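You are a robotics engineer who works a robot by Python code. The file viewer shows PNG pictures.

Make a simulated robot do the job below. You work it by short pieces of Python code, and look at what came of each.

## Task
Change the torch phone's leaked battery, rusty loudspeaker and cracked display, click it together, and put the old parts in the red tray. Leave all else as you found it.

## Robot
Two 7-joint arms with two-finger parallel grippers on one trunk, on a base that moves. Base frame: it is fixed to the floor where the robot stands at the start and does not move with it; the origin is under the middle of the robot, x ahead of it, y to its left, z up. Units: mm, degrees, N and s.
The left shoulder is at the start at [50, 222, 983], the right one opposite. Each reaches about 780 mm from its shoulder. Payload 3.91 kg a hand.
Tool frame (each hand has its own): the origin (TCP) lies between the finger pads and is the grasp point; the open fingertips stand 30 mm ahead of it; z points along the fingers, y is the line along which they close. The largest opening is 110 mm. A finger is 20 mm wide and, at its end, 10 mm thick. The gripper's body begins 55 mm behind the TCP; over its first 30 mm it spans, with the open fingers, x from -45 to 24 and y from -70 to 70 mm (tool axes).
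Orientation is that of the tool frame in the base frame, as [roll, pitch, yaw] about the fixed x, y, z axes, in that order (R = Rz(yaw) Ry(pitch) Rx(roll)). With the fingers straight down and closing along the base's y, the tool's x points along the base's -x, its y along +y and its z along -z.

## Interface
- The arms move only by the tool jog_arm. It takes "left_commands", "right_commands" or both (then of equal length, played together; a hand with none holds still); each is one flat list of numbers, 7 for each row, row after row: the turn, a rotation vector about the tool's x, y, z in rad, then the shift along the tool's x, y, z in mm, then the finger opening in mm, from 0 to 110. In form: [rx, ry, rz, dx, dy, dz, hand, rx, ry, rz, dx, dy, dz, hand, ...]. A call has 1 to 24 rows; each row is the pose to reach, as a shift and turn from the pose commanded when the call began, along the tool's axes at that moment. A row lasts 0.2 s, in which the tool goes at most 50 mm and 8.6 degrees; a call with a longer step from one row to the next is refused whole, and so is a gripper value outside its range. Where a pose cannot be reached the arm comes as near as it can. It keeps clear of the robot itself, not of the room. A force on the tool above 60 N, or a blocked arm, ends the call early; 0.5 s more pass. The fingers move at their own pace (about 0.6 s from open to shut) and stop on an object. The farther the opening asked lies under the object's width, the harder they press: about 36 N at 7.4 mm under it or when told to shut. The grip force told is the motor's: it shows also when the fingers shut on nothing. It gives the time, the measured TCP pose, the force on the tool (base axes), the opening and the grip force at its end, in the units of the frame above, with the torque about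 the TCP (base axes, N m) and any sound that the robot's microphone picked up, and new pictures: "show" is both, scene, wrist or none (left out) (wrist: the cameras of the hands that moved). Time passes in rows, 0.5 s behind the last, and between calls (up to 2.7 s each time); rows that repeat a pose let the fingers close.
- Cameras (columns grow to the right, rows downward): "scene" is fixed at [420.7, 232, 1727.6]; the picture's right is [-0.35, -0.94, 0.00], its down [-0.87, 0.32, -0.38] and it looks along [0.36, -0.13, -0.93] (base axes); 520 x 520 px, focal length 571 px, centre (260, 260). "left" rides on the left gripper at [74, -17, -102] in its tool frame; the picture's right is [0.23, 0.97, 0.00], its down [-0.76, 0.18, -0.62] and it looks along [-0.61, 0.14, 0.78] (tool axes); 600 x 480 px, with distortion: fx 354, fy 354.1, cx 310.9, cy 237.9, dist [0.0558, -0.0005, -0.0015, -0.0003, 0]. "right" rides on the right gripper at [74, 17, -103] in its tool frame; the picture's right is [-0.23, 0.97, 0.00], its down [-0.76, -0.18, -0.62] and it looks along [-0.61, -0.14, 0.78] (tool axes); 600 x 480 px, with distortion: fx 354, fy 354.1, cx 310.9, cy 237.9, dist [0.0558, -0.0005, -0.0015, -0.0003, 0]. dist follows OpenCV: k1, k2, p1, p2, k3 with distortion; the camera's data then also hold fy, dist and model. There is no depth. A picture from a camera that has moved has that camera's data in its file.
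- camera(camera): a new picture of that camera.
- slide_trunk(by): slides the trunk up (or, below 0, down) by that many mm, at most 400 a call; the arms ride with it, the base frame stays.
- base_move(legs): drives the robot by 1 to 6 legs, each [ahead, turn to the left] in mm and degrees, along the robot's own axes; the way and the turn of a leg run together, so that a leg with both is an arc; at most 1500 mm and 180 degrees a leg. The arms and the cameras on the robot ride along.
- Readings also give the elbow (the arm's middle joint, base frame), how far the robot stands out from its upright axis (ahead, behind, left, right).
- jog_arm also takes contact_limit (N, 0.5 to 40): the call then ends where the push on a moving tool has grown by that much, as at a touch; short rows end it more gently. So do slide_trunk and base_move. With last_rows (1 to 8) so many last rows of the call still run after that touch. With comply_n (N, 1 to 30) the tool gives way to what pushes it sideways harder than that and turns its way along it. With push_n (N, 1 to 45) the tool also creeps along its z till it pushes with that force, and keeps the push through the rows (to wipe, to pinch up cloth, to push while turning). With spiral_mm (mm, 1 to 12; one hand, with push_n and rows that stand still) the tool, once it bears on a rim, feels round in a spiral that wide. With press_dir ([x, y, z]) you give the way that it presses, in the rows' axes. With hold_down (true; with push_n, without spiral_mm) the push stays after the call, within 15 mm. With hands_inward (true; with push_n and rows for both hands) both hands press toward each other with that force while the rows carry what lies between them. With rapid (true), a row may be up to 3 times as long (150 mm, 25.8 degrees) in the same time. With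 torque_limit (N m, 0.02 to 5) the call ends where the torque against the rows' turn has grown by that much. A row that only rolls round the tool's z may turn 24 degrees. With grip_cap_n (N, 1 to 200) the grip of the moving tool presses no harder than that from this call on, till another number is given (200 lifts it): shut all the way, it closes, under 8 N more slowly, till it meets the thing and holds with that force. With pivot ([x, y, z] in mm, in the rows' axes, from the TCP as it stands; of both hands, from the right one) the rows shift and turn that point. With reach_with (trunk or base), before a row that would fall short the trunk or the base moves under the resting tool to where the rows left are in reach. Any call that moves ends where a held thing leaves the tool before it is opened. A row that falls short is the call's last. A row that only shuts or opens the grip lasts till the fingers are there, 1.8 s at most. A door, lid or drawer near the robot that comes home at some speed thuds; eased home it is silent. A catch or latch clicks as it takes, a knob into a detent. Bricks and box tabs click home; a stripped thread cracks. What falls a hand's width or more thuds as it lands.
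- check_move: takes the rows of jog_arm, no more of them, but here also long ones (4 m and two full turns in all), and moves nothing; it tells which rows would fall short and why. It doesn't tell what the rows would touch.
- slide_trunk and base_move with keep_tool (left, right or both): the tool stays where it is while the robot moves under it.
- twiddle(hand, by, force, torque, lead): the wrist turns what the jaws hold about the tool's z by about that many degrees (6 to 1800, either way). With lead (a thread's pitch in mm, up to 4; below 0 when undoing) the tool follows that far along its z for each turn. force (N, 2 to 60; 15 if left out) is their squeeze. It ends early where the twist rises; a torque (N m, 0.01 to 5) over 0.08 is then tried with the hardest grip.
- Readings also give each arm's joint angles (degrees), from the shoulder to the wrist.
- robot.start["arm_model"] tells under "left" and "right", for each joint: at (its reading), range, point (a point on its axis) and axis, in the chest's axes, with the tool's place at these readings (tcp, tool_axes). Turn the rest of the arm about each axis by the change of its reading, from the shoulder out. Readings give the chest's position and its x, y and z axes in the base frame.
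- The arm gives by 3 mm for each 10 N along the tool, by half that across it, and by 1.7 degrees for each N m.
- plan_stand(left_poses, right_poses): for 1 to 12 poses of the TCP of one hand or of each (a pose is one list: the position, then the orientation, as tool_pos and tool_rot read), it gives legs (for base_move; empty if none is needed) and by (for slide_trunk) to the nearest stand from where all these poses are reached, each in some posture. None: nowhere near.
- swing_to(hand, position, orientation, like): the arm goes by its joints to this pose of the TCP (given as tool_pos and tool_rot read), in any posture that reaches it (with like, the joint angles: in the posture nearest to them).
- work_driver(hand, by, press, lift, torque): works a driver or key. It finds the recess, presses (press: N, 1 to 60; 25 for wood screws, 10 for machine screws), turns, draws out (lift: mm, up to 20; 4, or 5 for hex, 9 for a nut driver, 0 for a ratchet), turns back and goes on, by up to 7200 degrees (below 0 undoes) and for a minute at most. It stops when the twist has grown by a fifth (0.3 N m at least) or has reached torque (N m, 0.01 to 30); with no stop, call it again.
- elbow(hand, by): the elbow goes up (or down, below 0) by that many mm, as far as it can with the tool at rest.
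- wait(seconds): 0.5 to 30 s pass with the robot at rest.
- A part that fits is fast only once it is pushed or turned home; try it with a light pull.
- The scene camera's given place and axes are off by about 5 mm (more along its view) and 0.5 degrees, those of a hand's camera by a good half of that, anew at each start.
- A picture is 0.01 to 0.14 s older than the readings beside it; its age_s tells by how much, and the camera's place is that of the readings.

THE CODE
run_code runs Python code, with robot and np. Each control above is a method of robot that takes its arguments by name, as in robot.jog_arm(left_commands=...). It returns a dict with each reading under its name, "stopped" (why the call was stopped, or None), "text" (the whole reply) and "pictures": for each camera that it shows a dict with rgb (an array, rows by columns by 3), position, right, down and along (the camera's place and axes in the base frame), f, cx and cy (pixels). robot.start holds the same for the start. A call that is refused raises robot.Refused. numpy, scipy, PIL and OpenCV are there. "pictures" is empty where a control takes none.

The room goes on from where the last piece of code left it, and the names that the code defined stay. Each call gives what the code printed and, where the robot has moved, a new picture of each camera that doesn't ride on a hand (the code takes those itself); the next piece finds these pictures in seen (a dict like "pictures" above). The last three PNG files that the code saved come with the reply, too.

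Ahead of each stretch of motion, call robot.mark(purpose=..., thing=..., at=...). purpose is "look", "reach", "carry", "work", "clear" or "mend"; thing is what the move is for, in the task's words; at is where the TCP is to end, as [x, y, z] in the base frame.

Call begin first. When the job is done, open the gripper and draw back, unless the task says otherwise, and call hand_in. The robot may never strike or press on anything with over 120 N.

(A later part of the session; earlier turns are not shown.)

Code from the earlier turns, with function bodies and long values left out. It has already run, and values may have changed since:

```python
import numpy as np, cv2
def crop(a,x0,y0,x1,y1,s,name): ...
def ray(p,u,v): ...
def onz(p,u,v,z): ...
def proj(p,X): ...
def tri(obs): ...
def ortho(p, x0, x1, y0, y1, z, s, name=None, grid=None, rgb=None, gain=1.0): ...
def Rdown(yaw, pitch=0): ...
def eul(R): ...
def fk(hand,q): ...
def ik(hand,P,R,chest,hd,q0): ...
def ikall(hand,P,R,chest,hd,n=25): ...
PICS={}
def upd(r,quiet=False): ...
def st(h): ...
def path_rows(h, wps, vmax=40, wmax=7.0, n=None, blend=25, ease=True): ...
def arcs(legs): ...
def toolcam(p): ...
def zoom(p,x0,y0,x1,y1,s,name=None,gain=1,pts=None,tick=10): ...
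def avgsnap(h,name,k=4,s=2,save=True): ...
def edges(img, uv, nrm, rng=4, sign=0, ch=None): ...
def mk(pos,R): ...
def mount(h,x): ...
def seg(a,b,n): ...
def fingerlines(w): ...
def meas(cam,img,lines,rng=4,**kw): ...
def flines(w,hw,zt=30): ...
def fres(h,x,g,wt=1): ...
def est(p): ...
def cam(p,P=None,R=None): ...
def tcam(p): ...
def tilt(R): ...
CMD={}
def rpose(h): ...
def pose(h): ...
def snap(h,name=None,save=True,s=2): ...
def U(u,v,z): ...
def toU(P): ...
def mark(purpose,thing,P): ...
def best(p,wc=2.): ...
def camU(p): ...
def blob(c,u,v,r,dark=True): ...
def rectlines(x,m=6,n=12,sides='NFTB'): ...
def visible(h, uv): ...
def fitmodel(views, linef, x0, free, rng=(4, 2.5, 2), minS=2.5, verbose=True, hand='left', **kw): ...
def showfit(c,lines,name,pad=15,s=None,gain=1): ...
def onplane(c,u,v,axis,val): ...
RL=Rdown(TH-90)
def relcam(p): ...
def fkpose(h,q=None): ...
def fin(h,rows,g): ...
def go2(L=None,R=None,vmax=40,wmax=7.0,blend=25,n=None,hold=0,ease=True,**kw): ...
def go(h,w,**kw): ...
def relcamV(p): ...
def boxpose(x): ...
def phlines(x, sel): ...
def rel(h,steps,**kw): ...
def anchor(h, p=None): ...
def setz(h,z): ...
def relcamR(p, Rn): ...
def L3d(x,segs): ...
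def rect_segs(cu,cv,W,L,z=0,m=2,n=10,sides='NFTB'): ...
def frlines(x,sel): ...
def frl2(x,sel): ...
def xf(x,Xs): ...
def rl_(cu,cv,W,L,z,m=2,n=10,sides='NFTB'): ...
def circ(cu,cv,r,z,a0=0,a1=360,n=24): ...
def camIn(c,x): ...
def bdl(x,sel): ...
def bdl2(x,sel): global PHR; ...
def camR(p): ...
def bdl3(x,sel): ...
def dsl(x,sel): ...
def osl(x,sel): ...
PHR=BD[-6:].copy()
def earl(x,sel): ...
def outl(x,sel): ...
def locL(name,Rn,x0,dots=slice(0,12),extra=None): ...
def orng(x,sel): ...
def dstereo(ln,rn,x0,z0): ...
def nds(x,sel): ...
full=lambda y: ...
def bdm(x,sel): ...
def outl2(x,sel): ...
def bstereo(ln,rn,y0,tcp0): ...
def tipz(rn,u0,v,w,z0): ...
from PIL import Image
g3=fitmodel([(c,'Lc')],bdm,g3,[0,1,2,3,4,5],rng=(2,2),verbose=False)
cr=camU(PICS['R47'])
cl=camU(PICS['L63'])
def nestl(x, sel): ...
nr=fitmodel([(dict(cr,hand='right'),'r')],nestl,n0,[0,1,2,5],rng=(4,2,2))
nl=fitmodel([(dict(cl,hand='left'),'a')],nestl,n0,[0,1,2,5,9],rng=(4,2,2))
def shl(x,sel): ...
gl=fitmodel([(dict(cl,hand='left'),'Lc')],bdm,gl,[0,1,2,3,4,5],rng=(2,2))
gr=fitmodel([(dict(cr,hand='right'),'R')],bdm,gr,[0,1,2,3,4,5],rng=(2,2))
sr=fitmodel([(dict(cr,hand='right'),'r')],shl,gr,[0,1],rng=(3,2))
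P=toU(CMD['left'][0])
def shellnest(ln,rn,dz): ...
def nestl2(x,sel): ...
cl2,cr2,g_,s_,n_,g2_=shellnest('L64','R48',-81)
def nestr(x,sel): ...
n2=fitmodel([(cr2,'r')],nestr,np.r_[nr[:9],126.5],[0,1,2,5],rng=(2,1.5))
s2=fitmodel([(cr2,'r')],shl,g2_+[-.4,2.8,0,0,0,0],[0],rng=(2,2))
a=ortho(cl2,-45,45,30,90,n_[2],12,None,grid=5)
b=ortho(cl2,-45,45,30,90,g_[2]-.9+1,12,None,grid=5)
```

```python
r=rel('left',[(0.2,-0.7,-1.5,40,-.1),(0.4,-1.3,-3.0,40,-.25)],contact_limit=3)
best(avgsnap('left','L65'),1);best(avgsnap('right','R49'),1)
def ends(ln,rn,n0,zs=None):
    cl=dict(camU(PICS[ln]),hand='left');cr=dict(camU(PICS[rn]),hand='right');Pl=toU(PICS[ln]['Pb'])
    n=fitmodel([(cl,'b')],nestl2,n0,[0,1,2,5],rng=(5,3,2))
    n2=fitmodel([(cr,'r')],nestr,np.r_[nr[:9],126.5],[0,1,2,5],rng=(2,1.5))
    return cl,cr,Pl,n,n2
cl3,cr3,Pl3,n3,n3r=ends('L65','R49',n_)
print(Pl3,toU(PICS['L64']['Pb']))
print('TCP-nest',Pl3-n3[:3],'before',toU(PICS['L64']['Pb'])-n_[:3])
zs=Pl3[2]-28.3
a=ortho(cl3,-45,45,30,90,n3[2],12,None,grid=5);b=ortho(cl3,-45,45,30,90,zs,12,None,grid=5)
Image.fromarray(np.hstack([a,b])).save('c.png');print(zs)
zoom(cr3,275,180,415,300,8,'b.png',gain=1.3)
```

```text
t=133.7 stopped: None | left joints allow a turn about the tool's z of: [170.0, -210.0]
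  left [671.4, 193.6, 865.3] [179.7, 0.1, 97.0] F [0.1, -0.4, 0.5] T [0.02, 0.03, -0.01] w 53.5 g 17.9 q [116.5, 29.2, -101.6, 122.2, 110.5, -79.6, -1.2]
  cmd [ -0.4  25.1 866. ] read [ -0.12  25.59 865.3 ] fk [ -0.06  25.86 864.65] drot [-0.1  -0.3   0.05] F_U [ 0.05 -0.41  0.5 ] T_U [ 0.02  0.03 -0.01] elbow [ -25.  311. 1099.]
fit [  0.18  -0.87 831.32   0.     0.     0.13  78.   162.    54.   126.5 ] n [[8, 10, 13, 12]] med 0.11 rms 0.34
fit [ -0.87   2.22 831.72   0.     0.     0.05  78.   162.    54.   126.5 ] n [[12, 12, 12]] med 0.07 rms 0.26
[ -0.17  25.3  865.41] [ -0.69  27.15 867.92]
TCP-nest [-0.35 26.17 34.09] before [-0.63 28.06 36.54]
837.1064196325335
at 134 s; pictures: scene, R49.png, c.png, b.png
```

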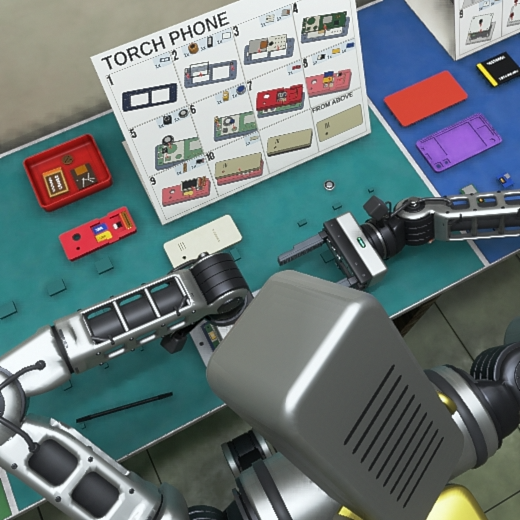

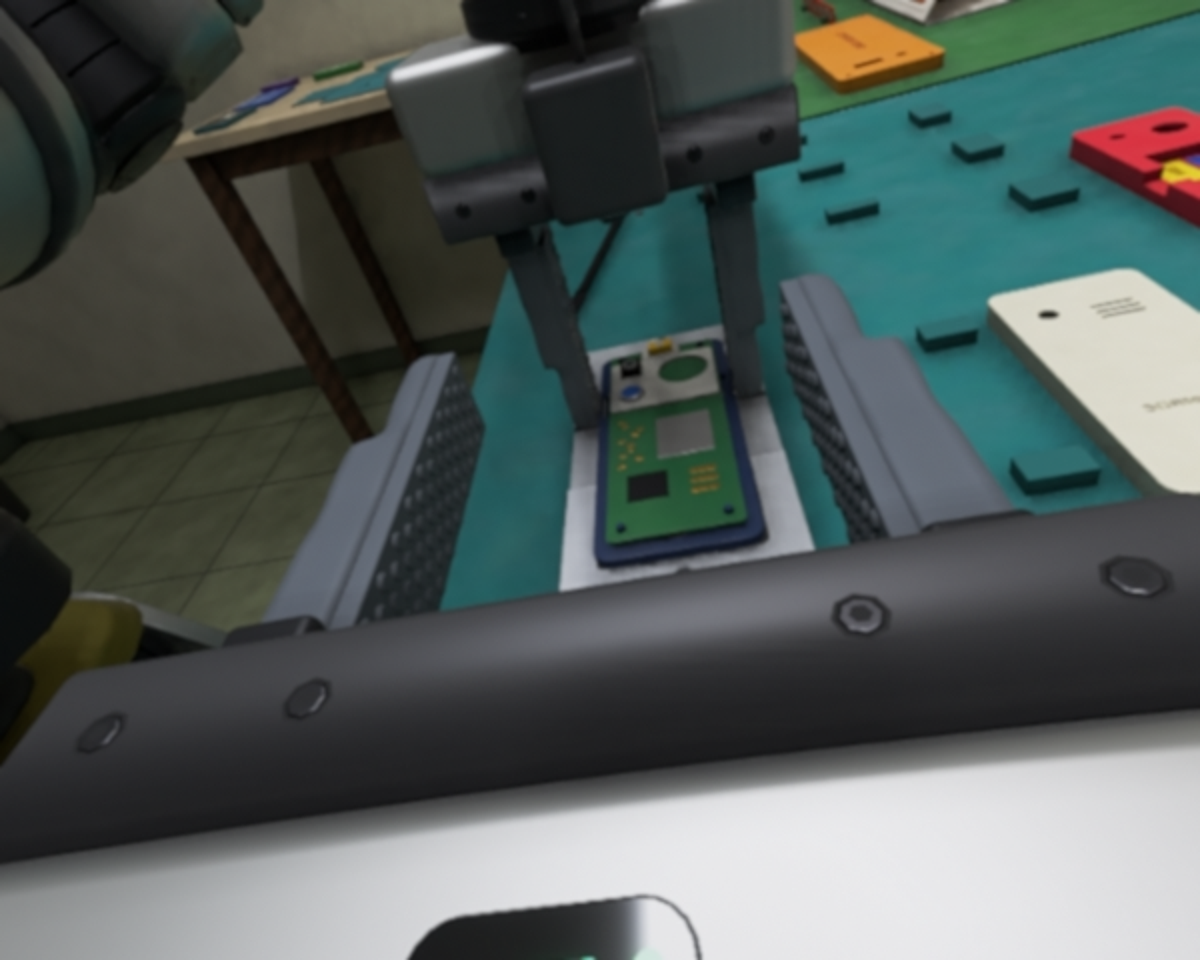

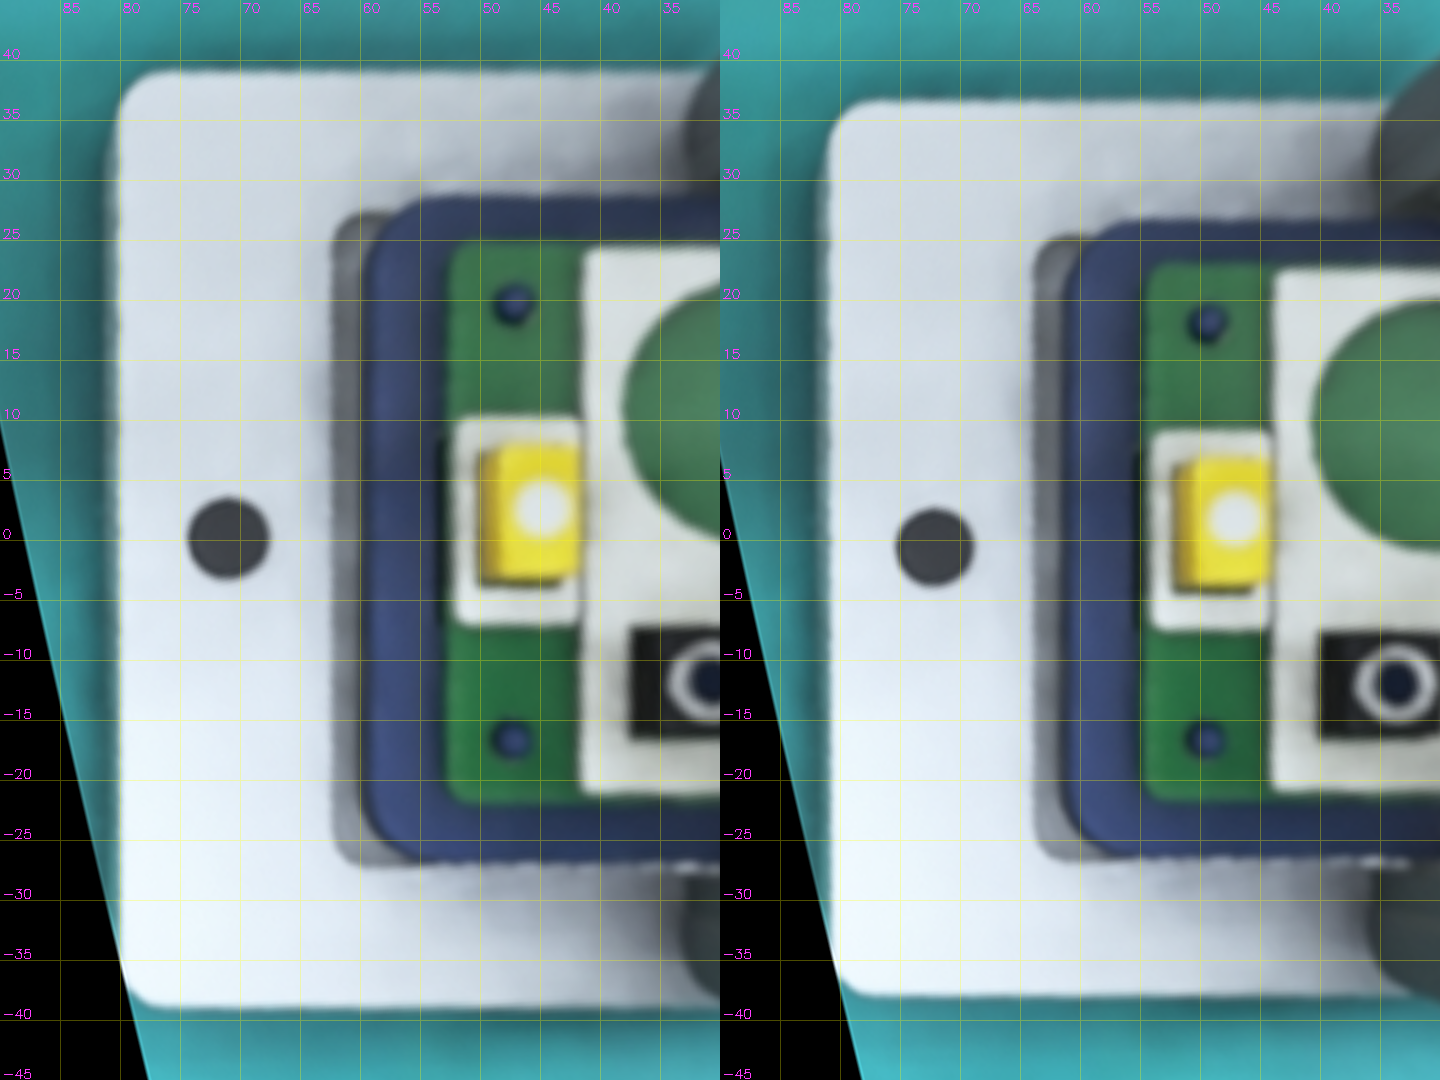

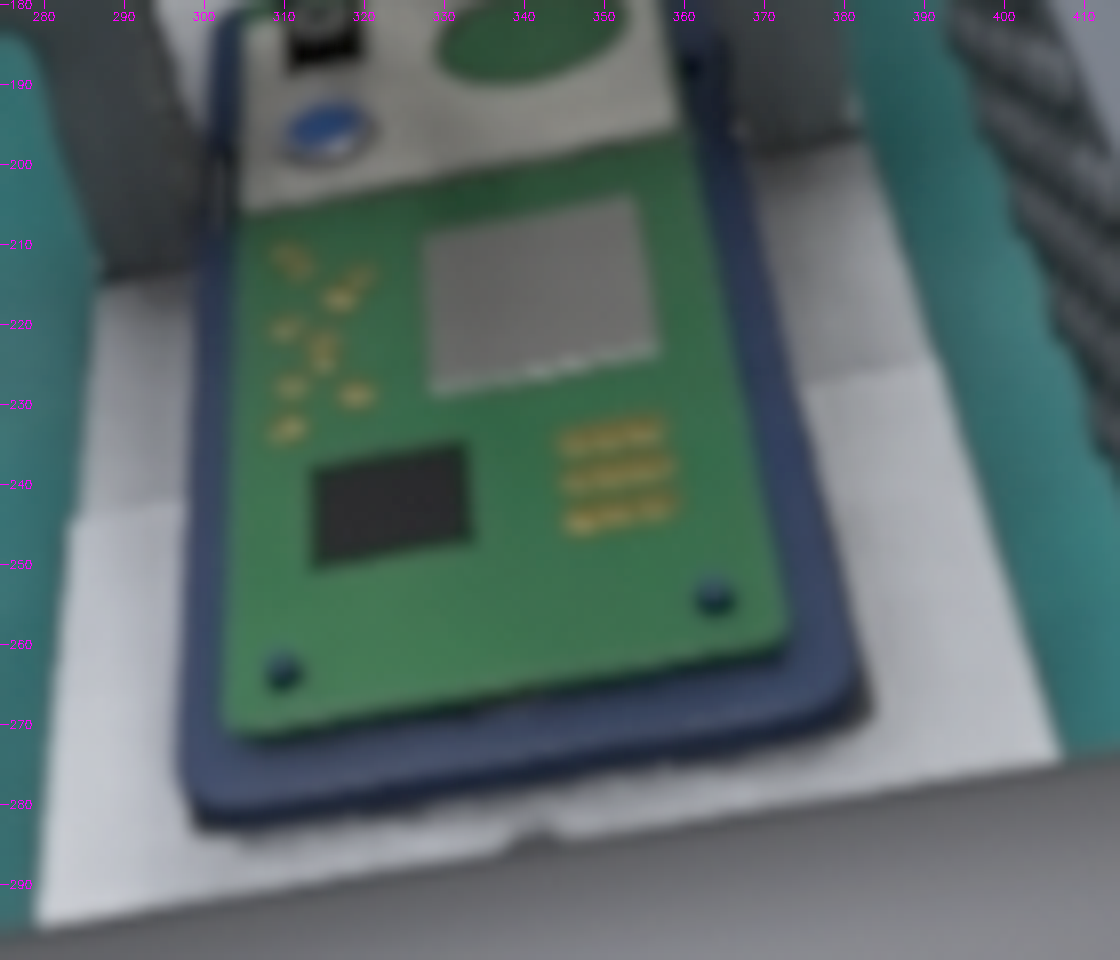

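```python
r=rel('left',[(0,0.6,-0.3,40),(0,1.2,-1.0,40)],contact_limit=3)
best(avgsnap('left','L66',save=False),1);best(avgsnap('right','R50',save=False),1)
cl3,cr3,Pl4,n4,n4r=ends('L66','R50',n3)
print('TCP-nest',Pl4-n4[:3],'before',Pl3-n3[:3])
zs=Pl4[2]-28.3
a=ortho(cl3,-45,45,30,90,n4[2],12,None,grid=5);b=ortho(cl3,-45,45,30,90,zs,12,None,grid=5)
Image.fromarray(np.hstack([a,b])).save('c.png');print(zs)
zoom(cr3,275,180,415,300,8,'b.png',gain=1.3)
```

```text
t=134.4 stopped: None | left joints allow a turn about the tool's z of: [170.0, -210.0]
  left [672.2, 195.2, 863.6] [179.7, 0.1, 97.0] F [0.0, 0.0, 0.3] T [0.03, 0.0, 0.02] w 53.5 g 18.1 q [116.4, 29.4, -101.7, 122.4, 110.3, -79.5, -1.3]
  cmd [ -0.4  26.3 865. ] read [  0.88  27.08 863.6 ] fk [ -0.16  26.75 863.66] drot [-0.1  -0.3   0.05] F_U [0.  0.  0.3] T_U [ 0.03 -0.    0.02] elbow [ -25.  311. 1099.]
fit [  0.03  -0.13 831.23   0.     0.     0.15  78.   162.    54.   126.5 ] n [[8, 10, 14, 12]] med 0.1 rms 0.34
fit [ -0.74   2.86 831.81   0.     0.    -0.06  78.   162.    54.   126.5 ] n [[12, 12, 12]] med 0.05 rms 0.09
TCP-nest [ 0.01 27.09 33.02] before [-0.35 26.17 34.09]
835.9547333438983
at 134 s; pictures: scene, c.png, b.png
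```

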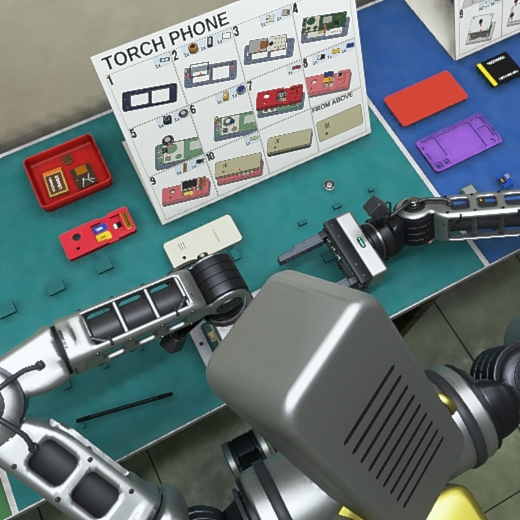

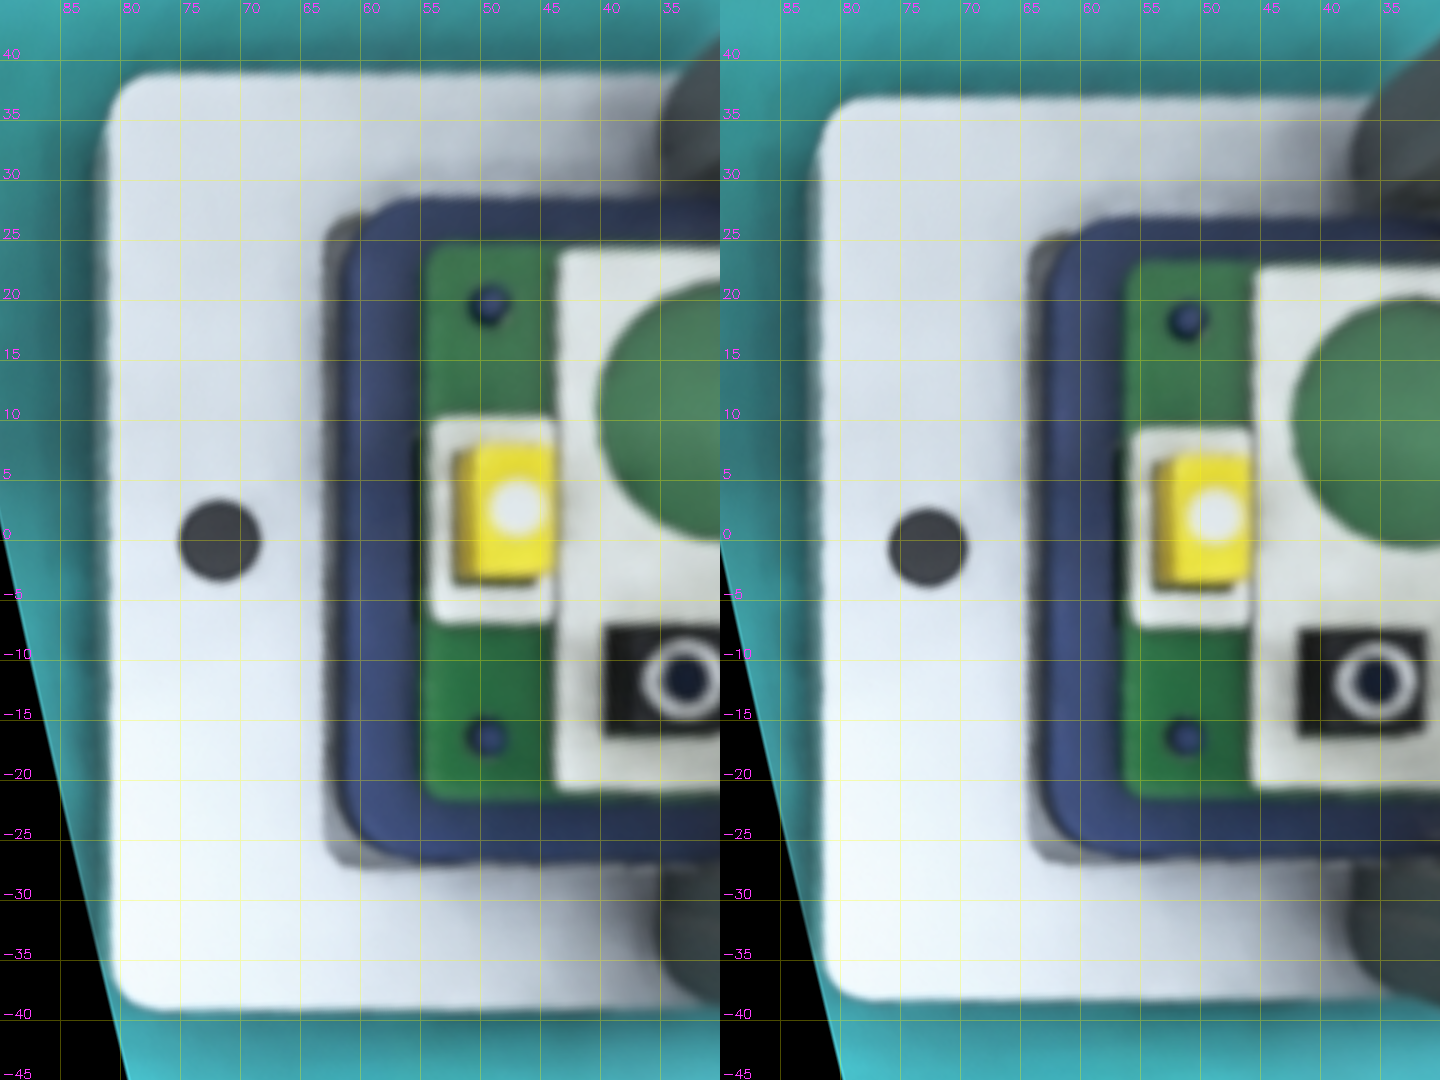

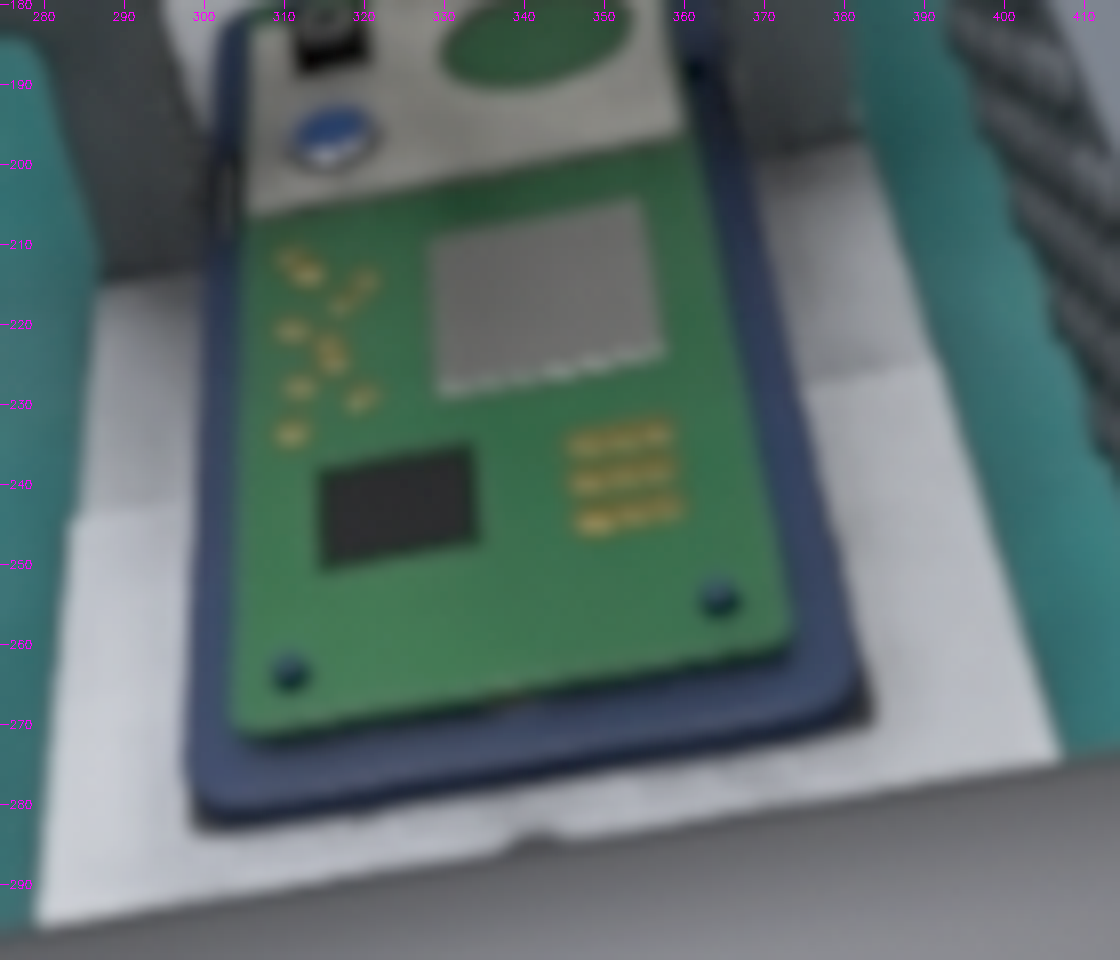

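```python
r=rel('left',[(-.15,0.45,-0.2,40),(-.15,0.45,-1.0,40),(-.15,0.45,-1.8,40),(-.15,0.45,-2.6,40),(-.15,0.45,-3.4,40),(-.15,0.45,-4.0,40)],contact_limit=2.5)
print(r['text'][:600])
best(avgsnap('left','L67',save=False),1);best(avgsnap('right','R51',save=False),1)
cl3,cr3,Pl5,n5,n5r=ends('L67','R51',n4)
print('TCP-nest',Pl5-n5[:3],'before',Pl4-n4[:3])
zs=Pl5[2]-28.3
a=ortho(cl3,-45,45,30,90,n5[2],12,None,grid=5);b=ortho(cl3,-45,45,30,90,zs,12,None,grid=5)
Image.fromarray(np.hstack([a,b])).save('c.png');print(zs)
zoom(cr3,275,180,415,300,8,'b.png',gain=1.3)
```

```text
t=136.0 stopped: stopped in row 5 (left hand): the force on the tool changed by as much as was asked; the commanded pose now lies on the row's line, as far along as the tool got | left joints allow a turn about the tool's z of: [170.0, -210.0] ; stopped in row 5 (left hand): the force on the tool changed by as much as was asked; the commanded pose now lies on the row's line, as far along as the tool got
  left [671.7, 194.5, 863.5] [179.7, 0.2, 97.1] F [0.5, -0.8, 0.8] T [-0.04, 0.0, 0.04] w 53.5 g 18.0 q [116.3, 29.6, -101.6, 122.5, 110.3, -79.5, -1.1]
  cmd [ -0.55  26.75 861.  ] read [  0.29  26.44 863.5 ] fk [ -0.41  27.16 863.59] drot [-0.2  -0.3   0.15] F_U [ 0.4  -0.86  0.8 ] T_U [-0.04  0.01  0.04] elbow [ -24.  312. 1100.]
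  !! stopped: chain uncertain
time: 136.0
left_tool_pos: [671.7, 194.5, 863.5]
left_tool_rot: [179.7, 0.2, 97.1]
left_contact_force: [0.5, -0.8, 0.8]
left_wrist_torque: [-0.04, 0.0, 0.04]
left_gripper_width: 53.5
left_grip_force: 18.0
left_joint angles: [116.3, 29.6, -101.6, 122.5, 110.3, -79.5, -1.1]
left_elbow: [612.1, 475.2, 1099.7]
right_tool_pos: [688.9, 54.2, 916.1]
right_tool_rot: [-2.2, -89.9, -80.5]
right_contact_force: [0.4, 0.1, 0.4]
right_wrist_torque: [-0.02, 0.0, 0.0]
right_gripper_width: 66.5
right_grip_force: 0.0
right_joint angles: [98.8, 70.3, -115.3, 130.6, 15.4, 32.8, -118.2]
right_elbow: [588.7, -379.9
fit [  0.67  -0.63 830.01   0.     0.     0.14  78.   162.    54.   126.5 ] n [[8, 10, 14, 12]] med 0.1 rms 0.31
fit [ -0.82   3.13 831.74   0.     0.    -0.02  78.   162.    54.   126.5 ] n [[12, 12, 12]] med 0.04 rms 0.07
TCP-nest [-0.52 27.43 32.92] before [ 0.01 27.09 33.02]
834.6332804446487
at 136 s; pictures: scene, c.png, b.png
```

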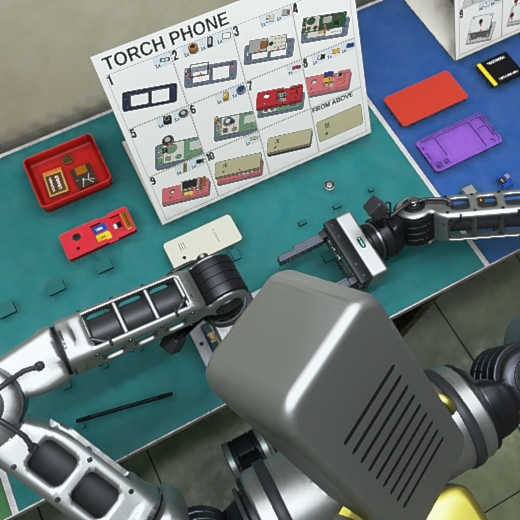

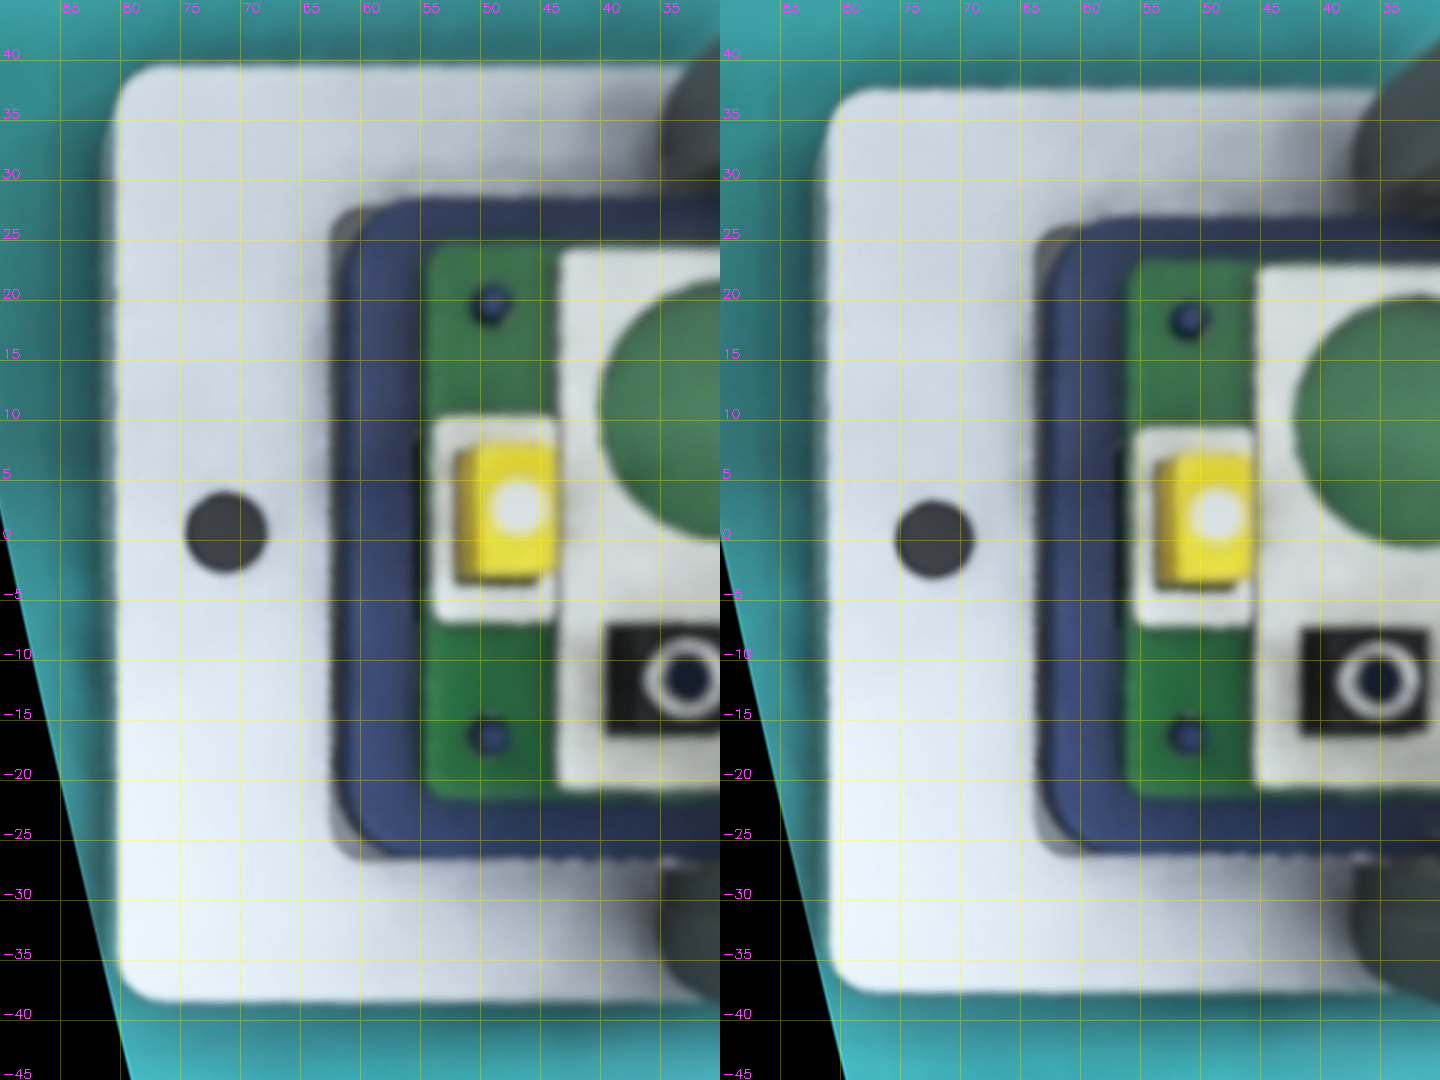

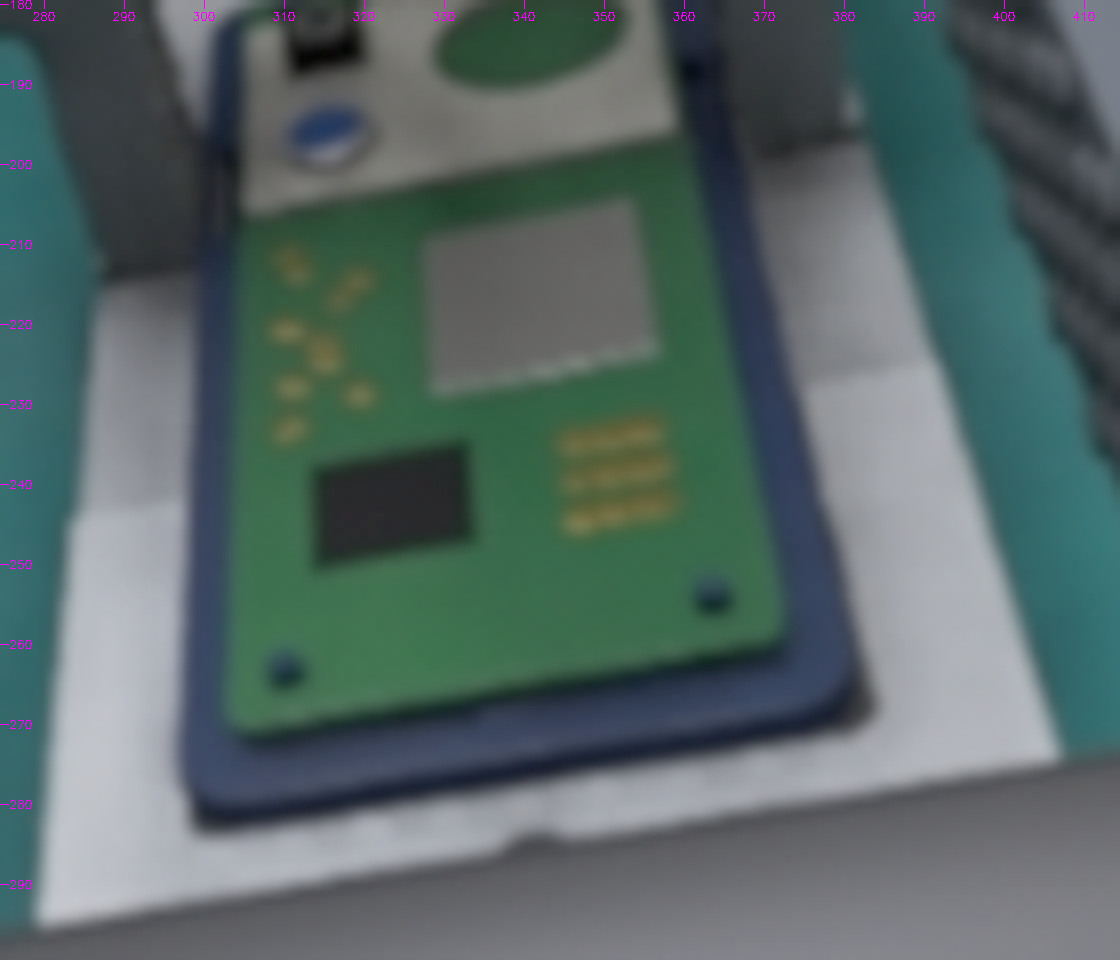

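```python
setz('left',863.5)
r=rel('left',[(0,0,-.8,40),(0,0,-1.6,40),(0,0,-1.6,40),(0,0,-1.6,40),(0,0,-1.6,40)])
print([l for l in r['text'].split('\n') if 'mean' in l or 'sound' in l])
best(avgsnap('left','L68',save=False),1);best(avgsnap('right','R52',save=False),1)
cl3,cr3,Pl6,n6,n6r=ends('L68','R52',n5)
print('TCP-nest',Pl6-n6[:3],'before',Pl5-n5[:3])
c=relcamR(PICS['L68'],RL);g4=fitmodel([(c,'Lc')],bdm,g3,[0,1,2,3,4,5],rng=(2,2))
zoom(cl3,235,60,425,200,6,'c.png',gain=1.3)
zoom(cr3,275,180,415,300,8,'b.png',gain=1.3)
```

```text
t=137.0 stopped: None | left joints allow a turn about the tool's z of: [170.0, -210.0]
  left [671.8, 194.5, 863.4] [-180.0, 0.2, 96.9] F [0.8, 1.2, 4.7] T [-0.04, 0.13, 0.02] w 53.5 g 17.6 q [116.2, 29.6, -101.6, 122.4, 110.3, -79.6, -1.3]
  cmd [ -0.55  26.75 861.9 ] read [  0.39  26.43 863.4 ] fk [ -0.27  27.41 863.47] drot [-0.2   0.   -0.05] F_U [0.94 1.09 4.7 ] T_U [-0.02  0.13  0.02] elbow [ -24.  312. 1100.]
['left_mean force: [0.46, 0.82, 5.23]', 'right_mean force: [-0.08, 0.37, 0.09]']
fit [  0.    -0.52 830.26   0.     0.     0.09  78.   162.    54.   126.5 ] n [[8, 10, 14, 12]] med 0.1 rms 0.31
fit [ -0.84   3.08 831.79   0.     0.     0.04  78.   162.    54.   126.5 ] n [[12, 12, 12]] med 0.05 rms 0.07
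TCP-nest [-0.4  27.42 32.74] before [-0.52 27.43 32.92]
fit [ -0.08 -25.78 -26.05   1.05   0.27  -0.27] n [[8, 8, 8, 8, 5, 5, 12, 3, 0, 5, 5, 20, 7, 7, 8]] med 0.18 rms 0.35
at 137 s; pictures: scene, c.png, b.png
```

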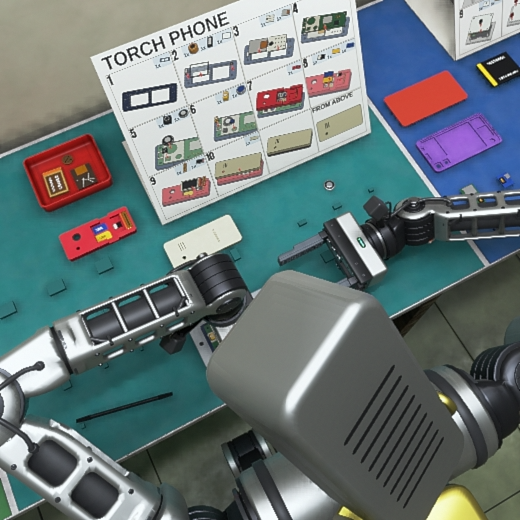

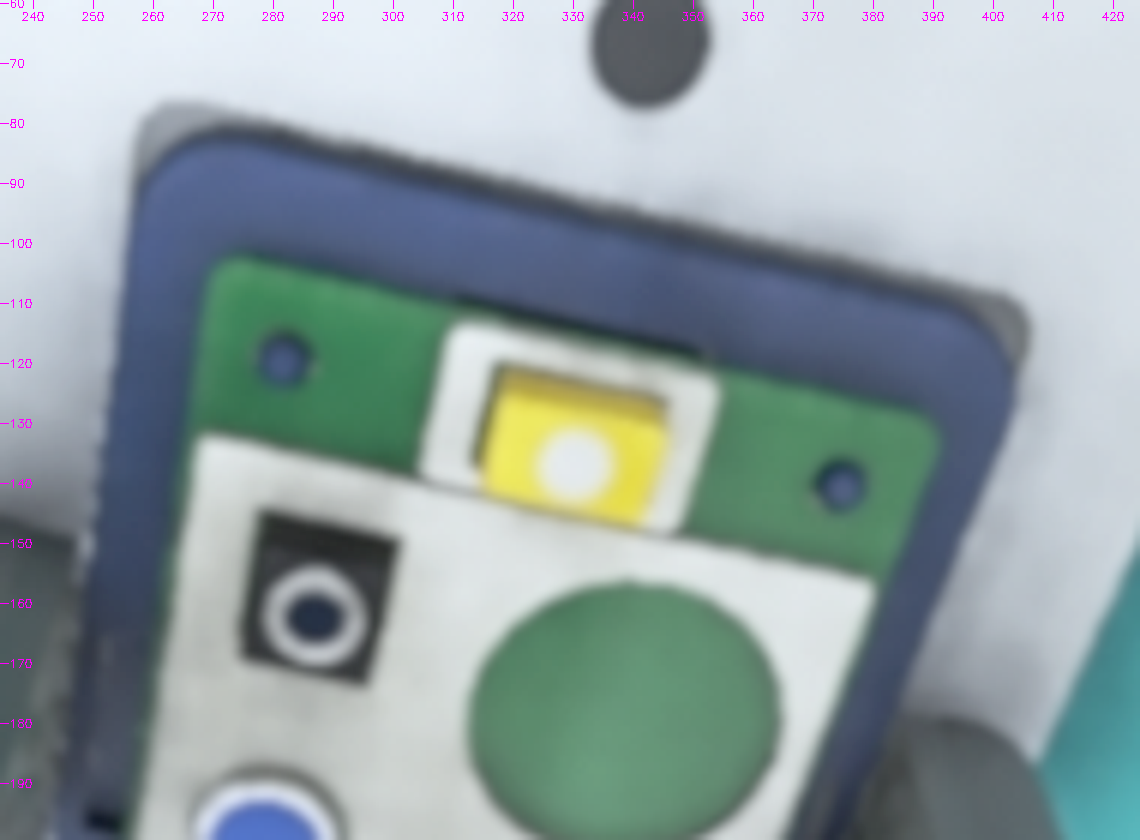

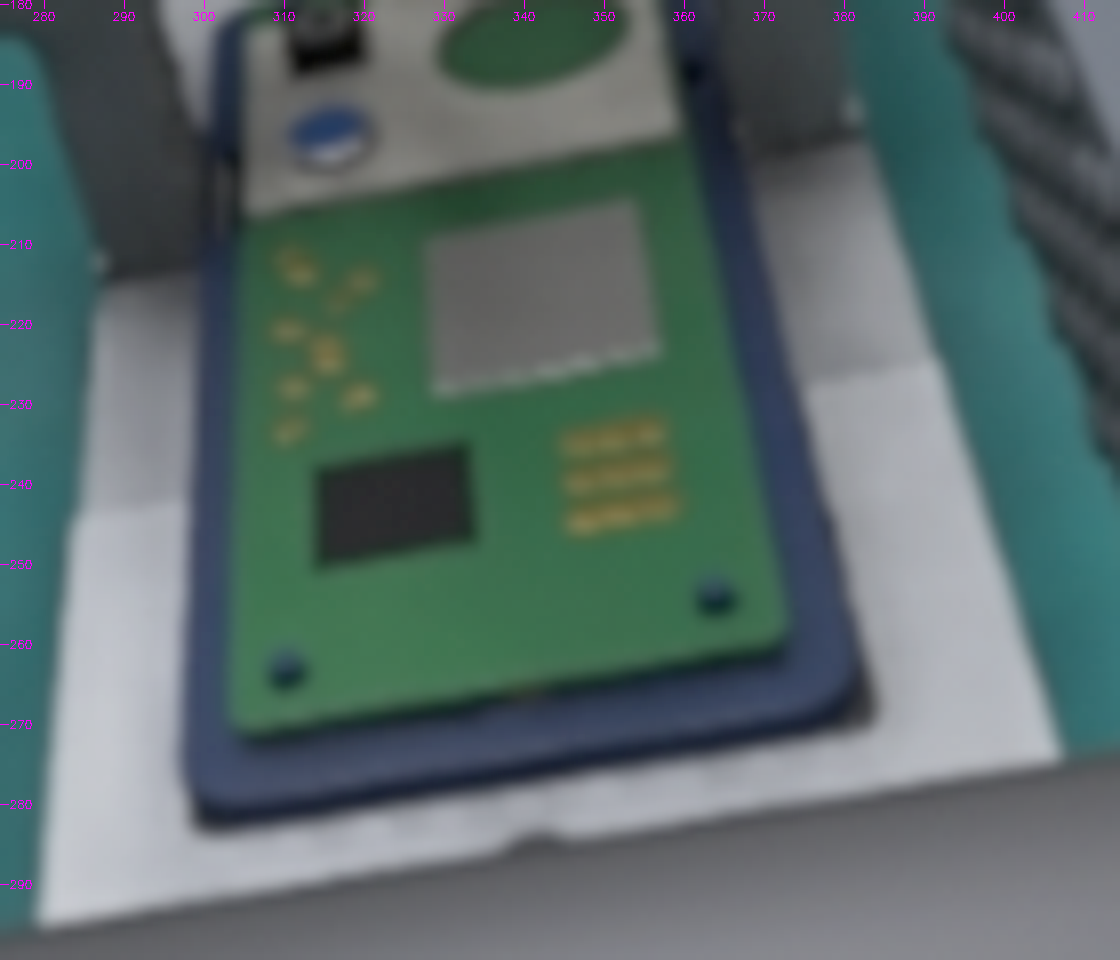

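```python
def edgepos(c,X,z,rng=2.5,ax=0):
    q,n,s,d=meas(c,c['f32'],[X],rng)[0];P=np.array([onz(c,*p,z) for p in q]);return P[:,ax].round(2),s.round(0)
cR47=dict(camU(PICS['R47']),hand='right')
# pocket edges in the empty-nest picture, relative to the plate
n47=fitmodel([(cR47,'r')],nestr,np.r_[nr[:9],126.5],[0,1,2,5],rng=(2,1.5))
cc=camIn(cR47,n47[:6])
for s in(-1,1): print('pocket',s,edgepos(cc,seg([s*27.1,-56,0],[s*27.1,-24,0],6),0))
cc=camIn(cr3,n6r[:6]);print(cc['position'])
for z in (2.5,3.5,4.5):
    a=edgepos(cc,seg([-26.7,-54,z],[-26.7,-4,z],6),z)[0];b=edgepos(cc,seg([26.7,-54,z],[26.7,-4,z],6),z)[0];print(z,a,b,(b-a).mean(),((a+b)/2).round(2))
cc=camIn(cl3,n6[:6]);print(cc['position'])
for z in (2.5,3.5,4.5):
    a=edgepos(cc,seg([-26.7,44,z],[-26.7,55,z],6),z)[0];b=edgepos(cc,seg([26.7,44,z],[26.7,55,z],6),z)[0];print(z,a,b,(b-a).mean(),((a+b)/2).round(2))
```

```text
fit [ -0.82   2.87 831.96   0.     0.     0.07  78.   162.    54.   126.5 ] n [[12, 12, 11]] med 0.04 rms 0.11
pocket -1 (array([-27.57, -27.53, -27.65, -27.69, -27.6 , -27.7 ]), array([22., 23., 22., 19., 17., 11.], dtype=float32))
pocket 1 (array([27.6 , 27.55, 27.55, 27.68, 27.47, 27.67]), array([11., 11., 10.,  8., 10.,  6.], dtype=float32))
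[  16.19 -218.6   155.46]
2.5 [-27.48 -27.5  -27.39 -27.41 -27.25 -27.33] [26.98 27.03 26.77 26.82 26.6  26.54] 54.18333333333334 [-0.25 -0.23 -0.31 -0.29 -0.32 -0.39]
3.5 [-27.18 -27.23 -27.11 -27.12 -26.97 -27.04] [26.89 26.99 26.71 26.64 26.55 26.47] 53.81666666666666 [-0.14 -0.12 -0.2  -0.24 -0.21 -0.29]
4.5 [-26.9  -26.95 -26.83 -26.8  -26.69 -26.73] [26.76 26.91 26.69 26.4  26.5  26.39] 53.425000000000004 [-0.07 -0.02 -0.07 -0.2  -0.1  -0.17]
[-16.51  99.11 129.56]
2.5 [-26.88 -26.91 -26.86 -26.94 -26.93 -27.  ] [27.07 27.14 27.09 27.14 27.17 27.18] 54.05166666666667 [0.1  0.12 0.12 0.1  0.12 0.09]
3.5 [-26.83 -26.87 -26.82 -26.84 -26.86 -26.92] [26.72 26.79 26.77 26.78 26.82 26.82] 53.64000000000001 [-0.05 -0.04 -0.03 -0.03 -0.02 -0.05]
4.5 [-26.84 -26.8  -26.77 -26.72 -26.79 -26.82] [26.38 26.44 26.44 26.42 26.47 26.47] 53.22666666666667 [-0.23 -0.18 -0.16 -0.15 -0.16 -0.18]
at 137 s; pictures: none, as the robot has not moved
```

```python
mark('clear','front shell in its nest',U(-.55,26.75,863.2))
r=rel('left',[(0,0,.7,40),(0,0,1.3,40),(0,0,1.3,58),(0,0,1.3,60)])
best(avgsnap('left','L69'),1);best(avgsnap('right','R53',save=False),1)
cl3,cr3,Pl7,n7,n7r=ends('L69','R53',n6)
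print('TCP-nest',Pl7-n7[:3],'before',Pl6-n6[:3])
zoom(cl3,235,60,425,260,6,'c.png',gain=1.3)
zoom(cr3,275,160,415,300,8,'b.png',gain=1.3)
```

```text
t=138.1 stopped: None | left joints allow a turn about the tool's z of: [170.0, -210.0]
  left [671.6, 194.4, 863.4] [-180.0, 0.2, 97.0] F [-1.1, -0.3, 3.1] T [0.05, 0.02, 0.0] w 60.3 g 0.0 q [116.2, 29.5, -101.6, 122.4, 110.4, -79.6, -1.3]
  cmd [ -0.55  26.75 863.2 ] read [  0.18  26.36 863.4 ] fk [ -0.85  26.99 863.25] drot [-0.2   0.    0.05] F_U [-1.13 -0.16  3.1 ] T_U [0.05 0.01 0.  ] elbow [ -24.  312. 1100.]
fit [  0.11  -0.48 830.67   0.     0.     0.13  78.   162.    54.   126.5 ] n [[8, 10, 14, 12]] med 0.12 rms 0.32
fit [ -0.84   2.91 831.68   0.     0.     0.06  78.   162.    54.   126.5 ] n [[12, 12, 12]] med 0.05 rms 0.07
TCP-nest [-0.65 27.34 32.79] before [-0.4  27.42 32.74]
at 138 s; pictures: scene, L69.png, c.png, b.png
```

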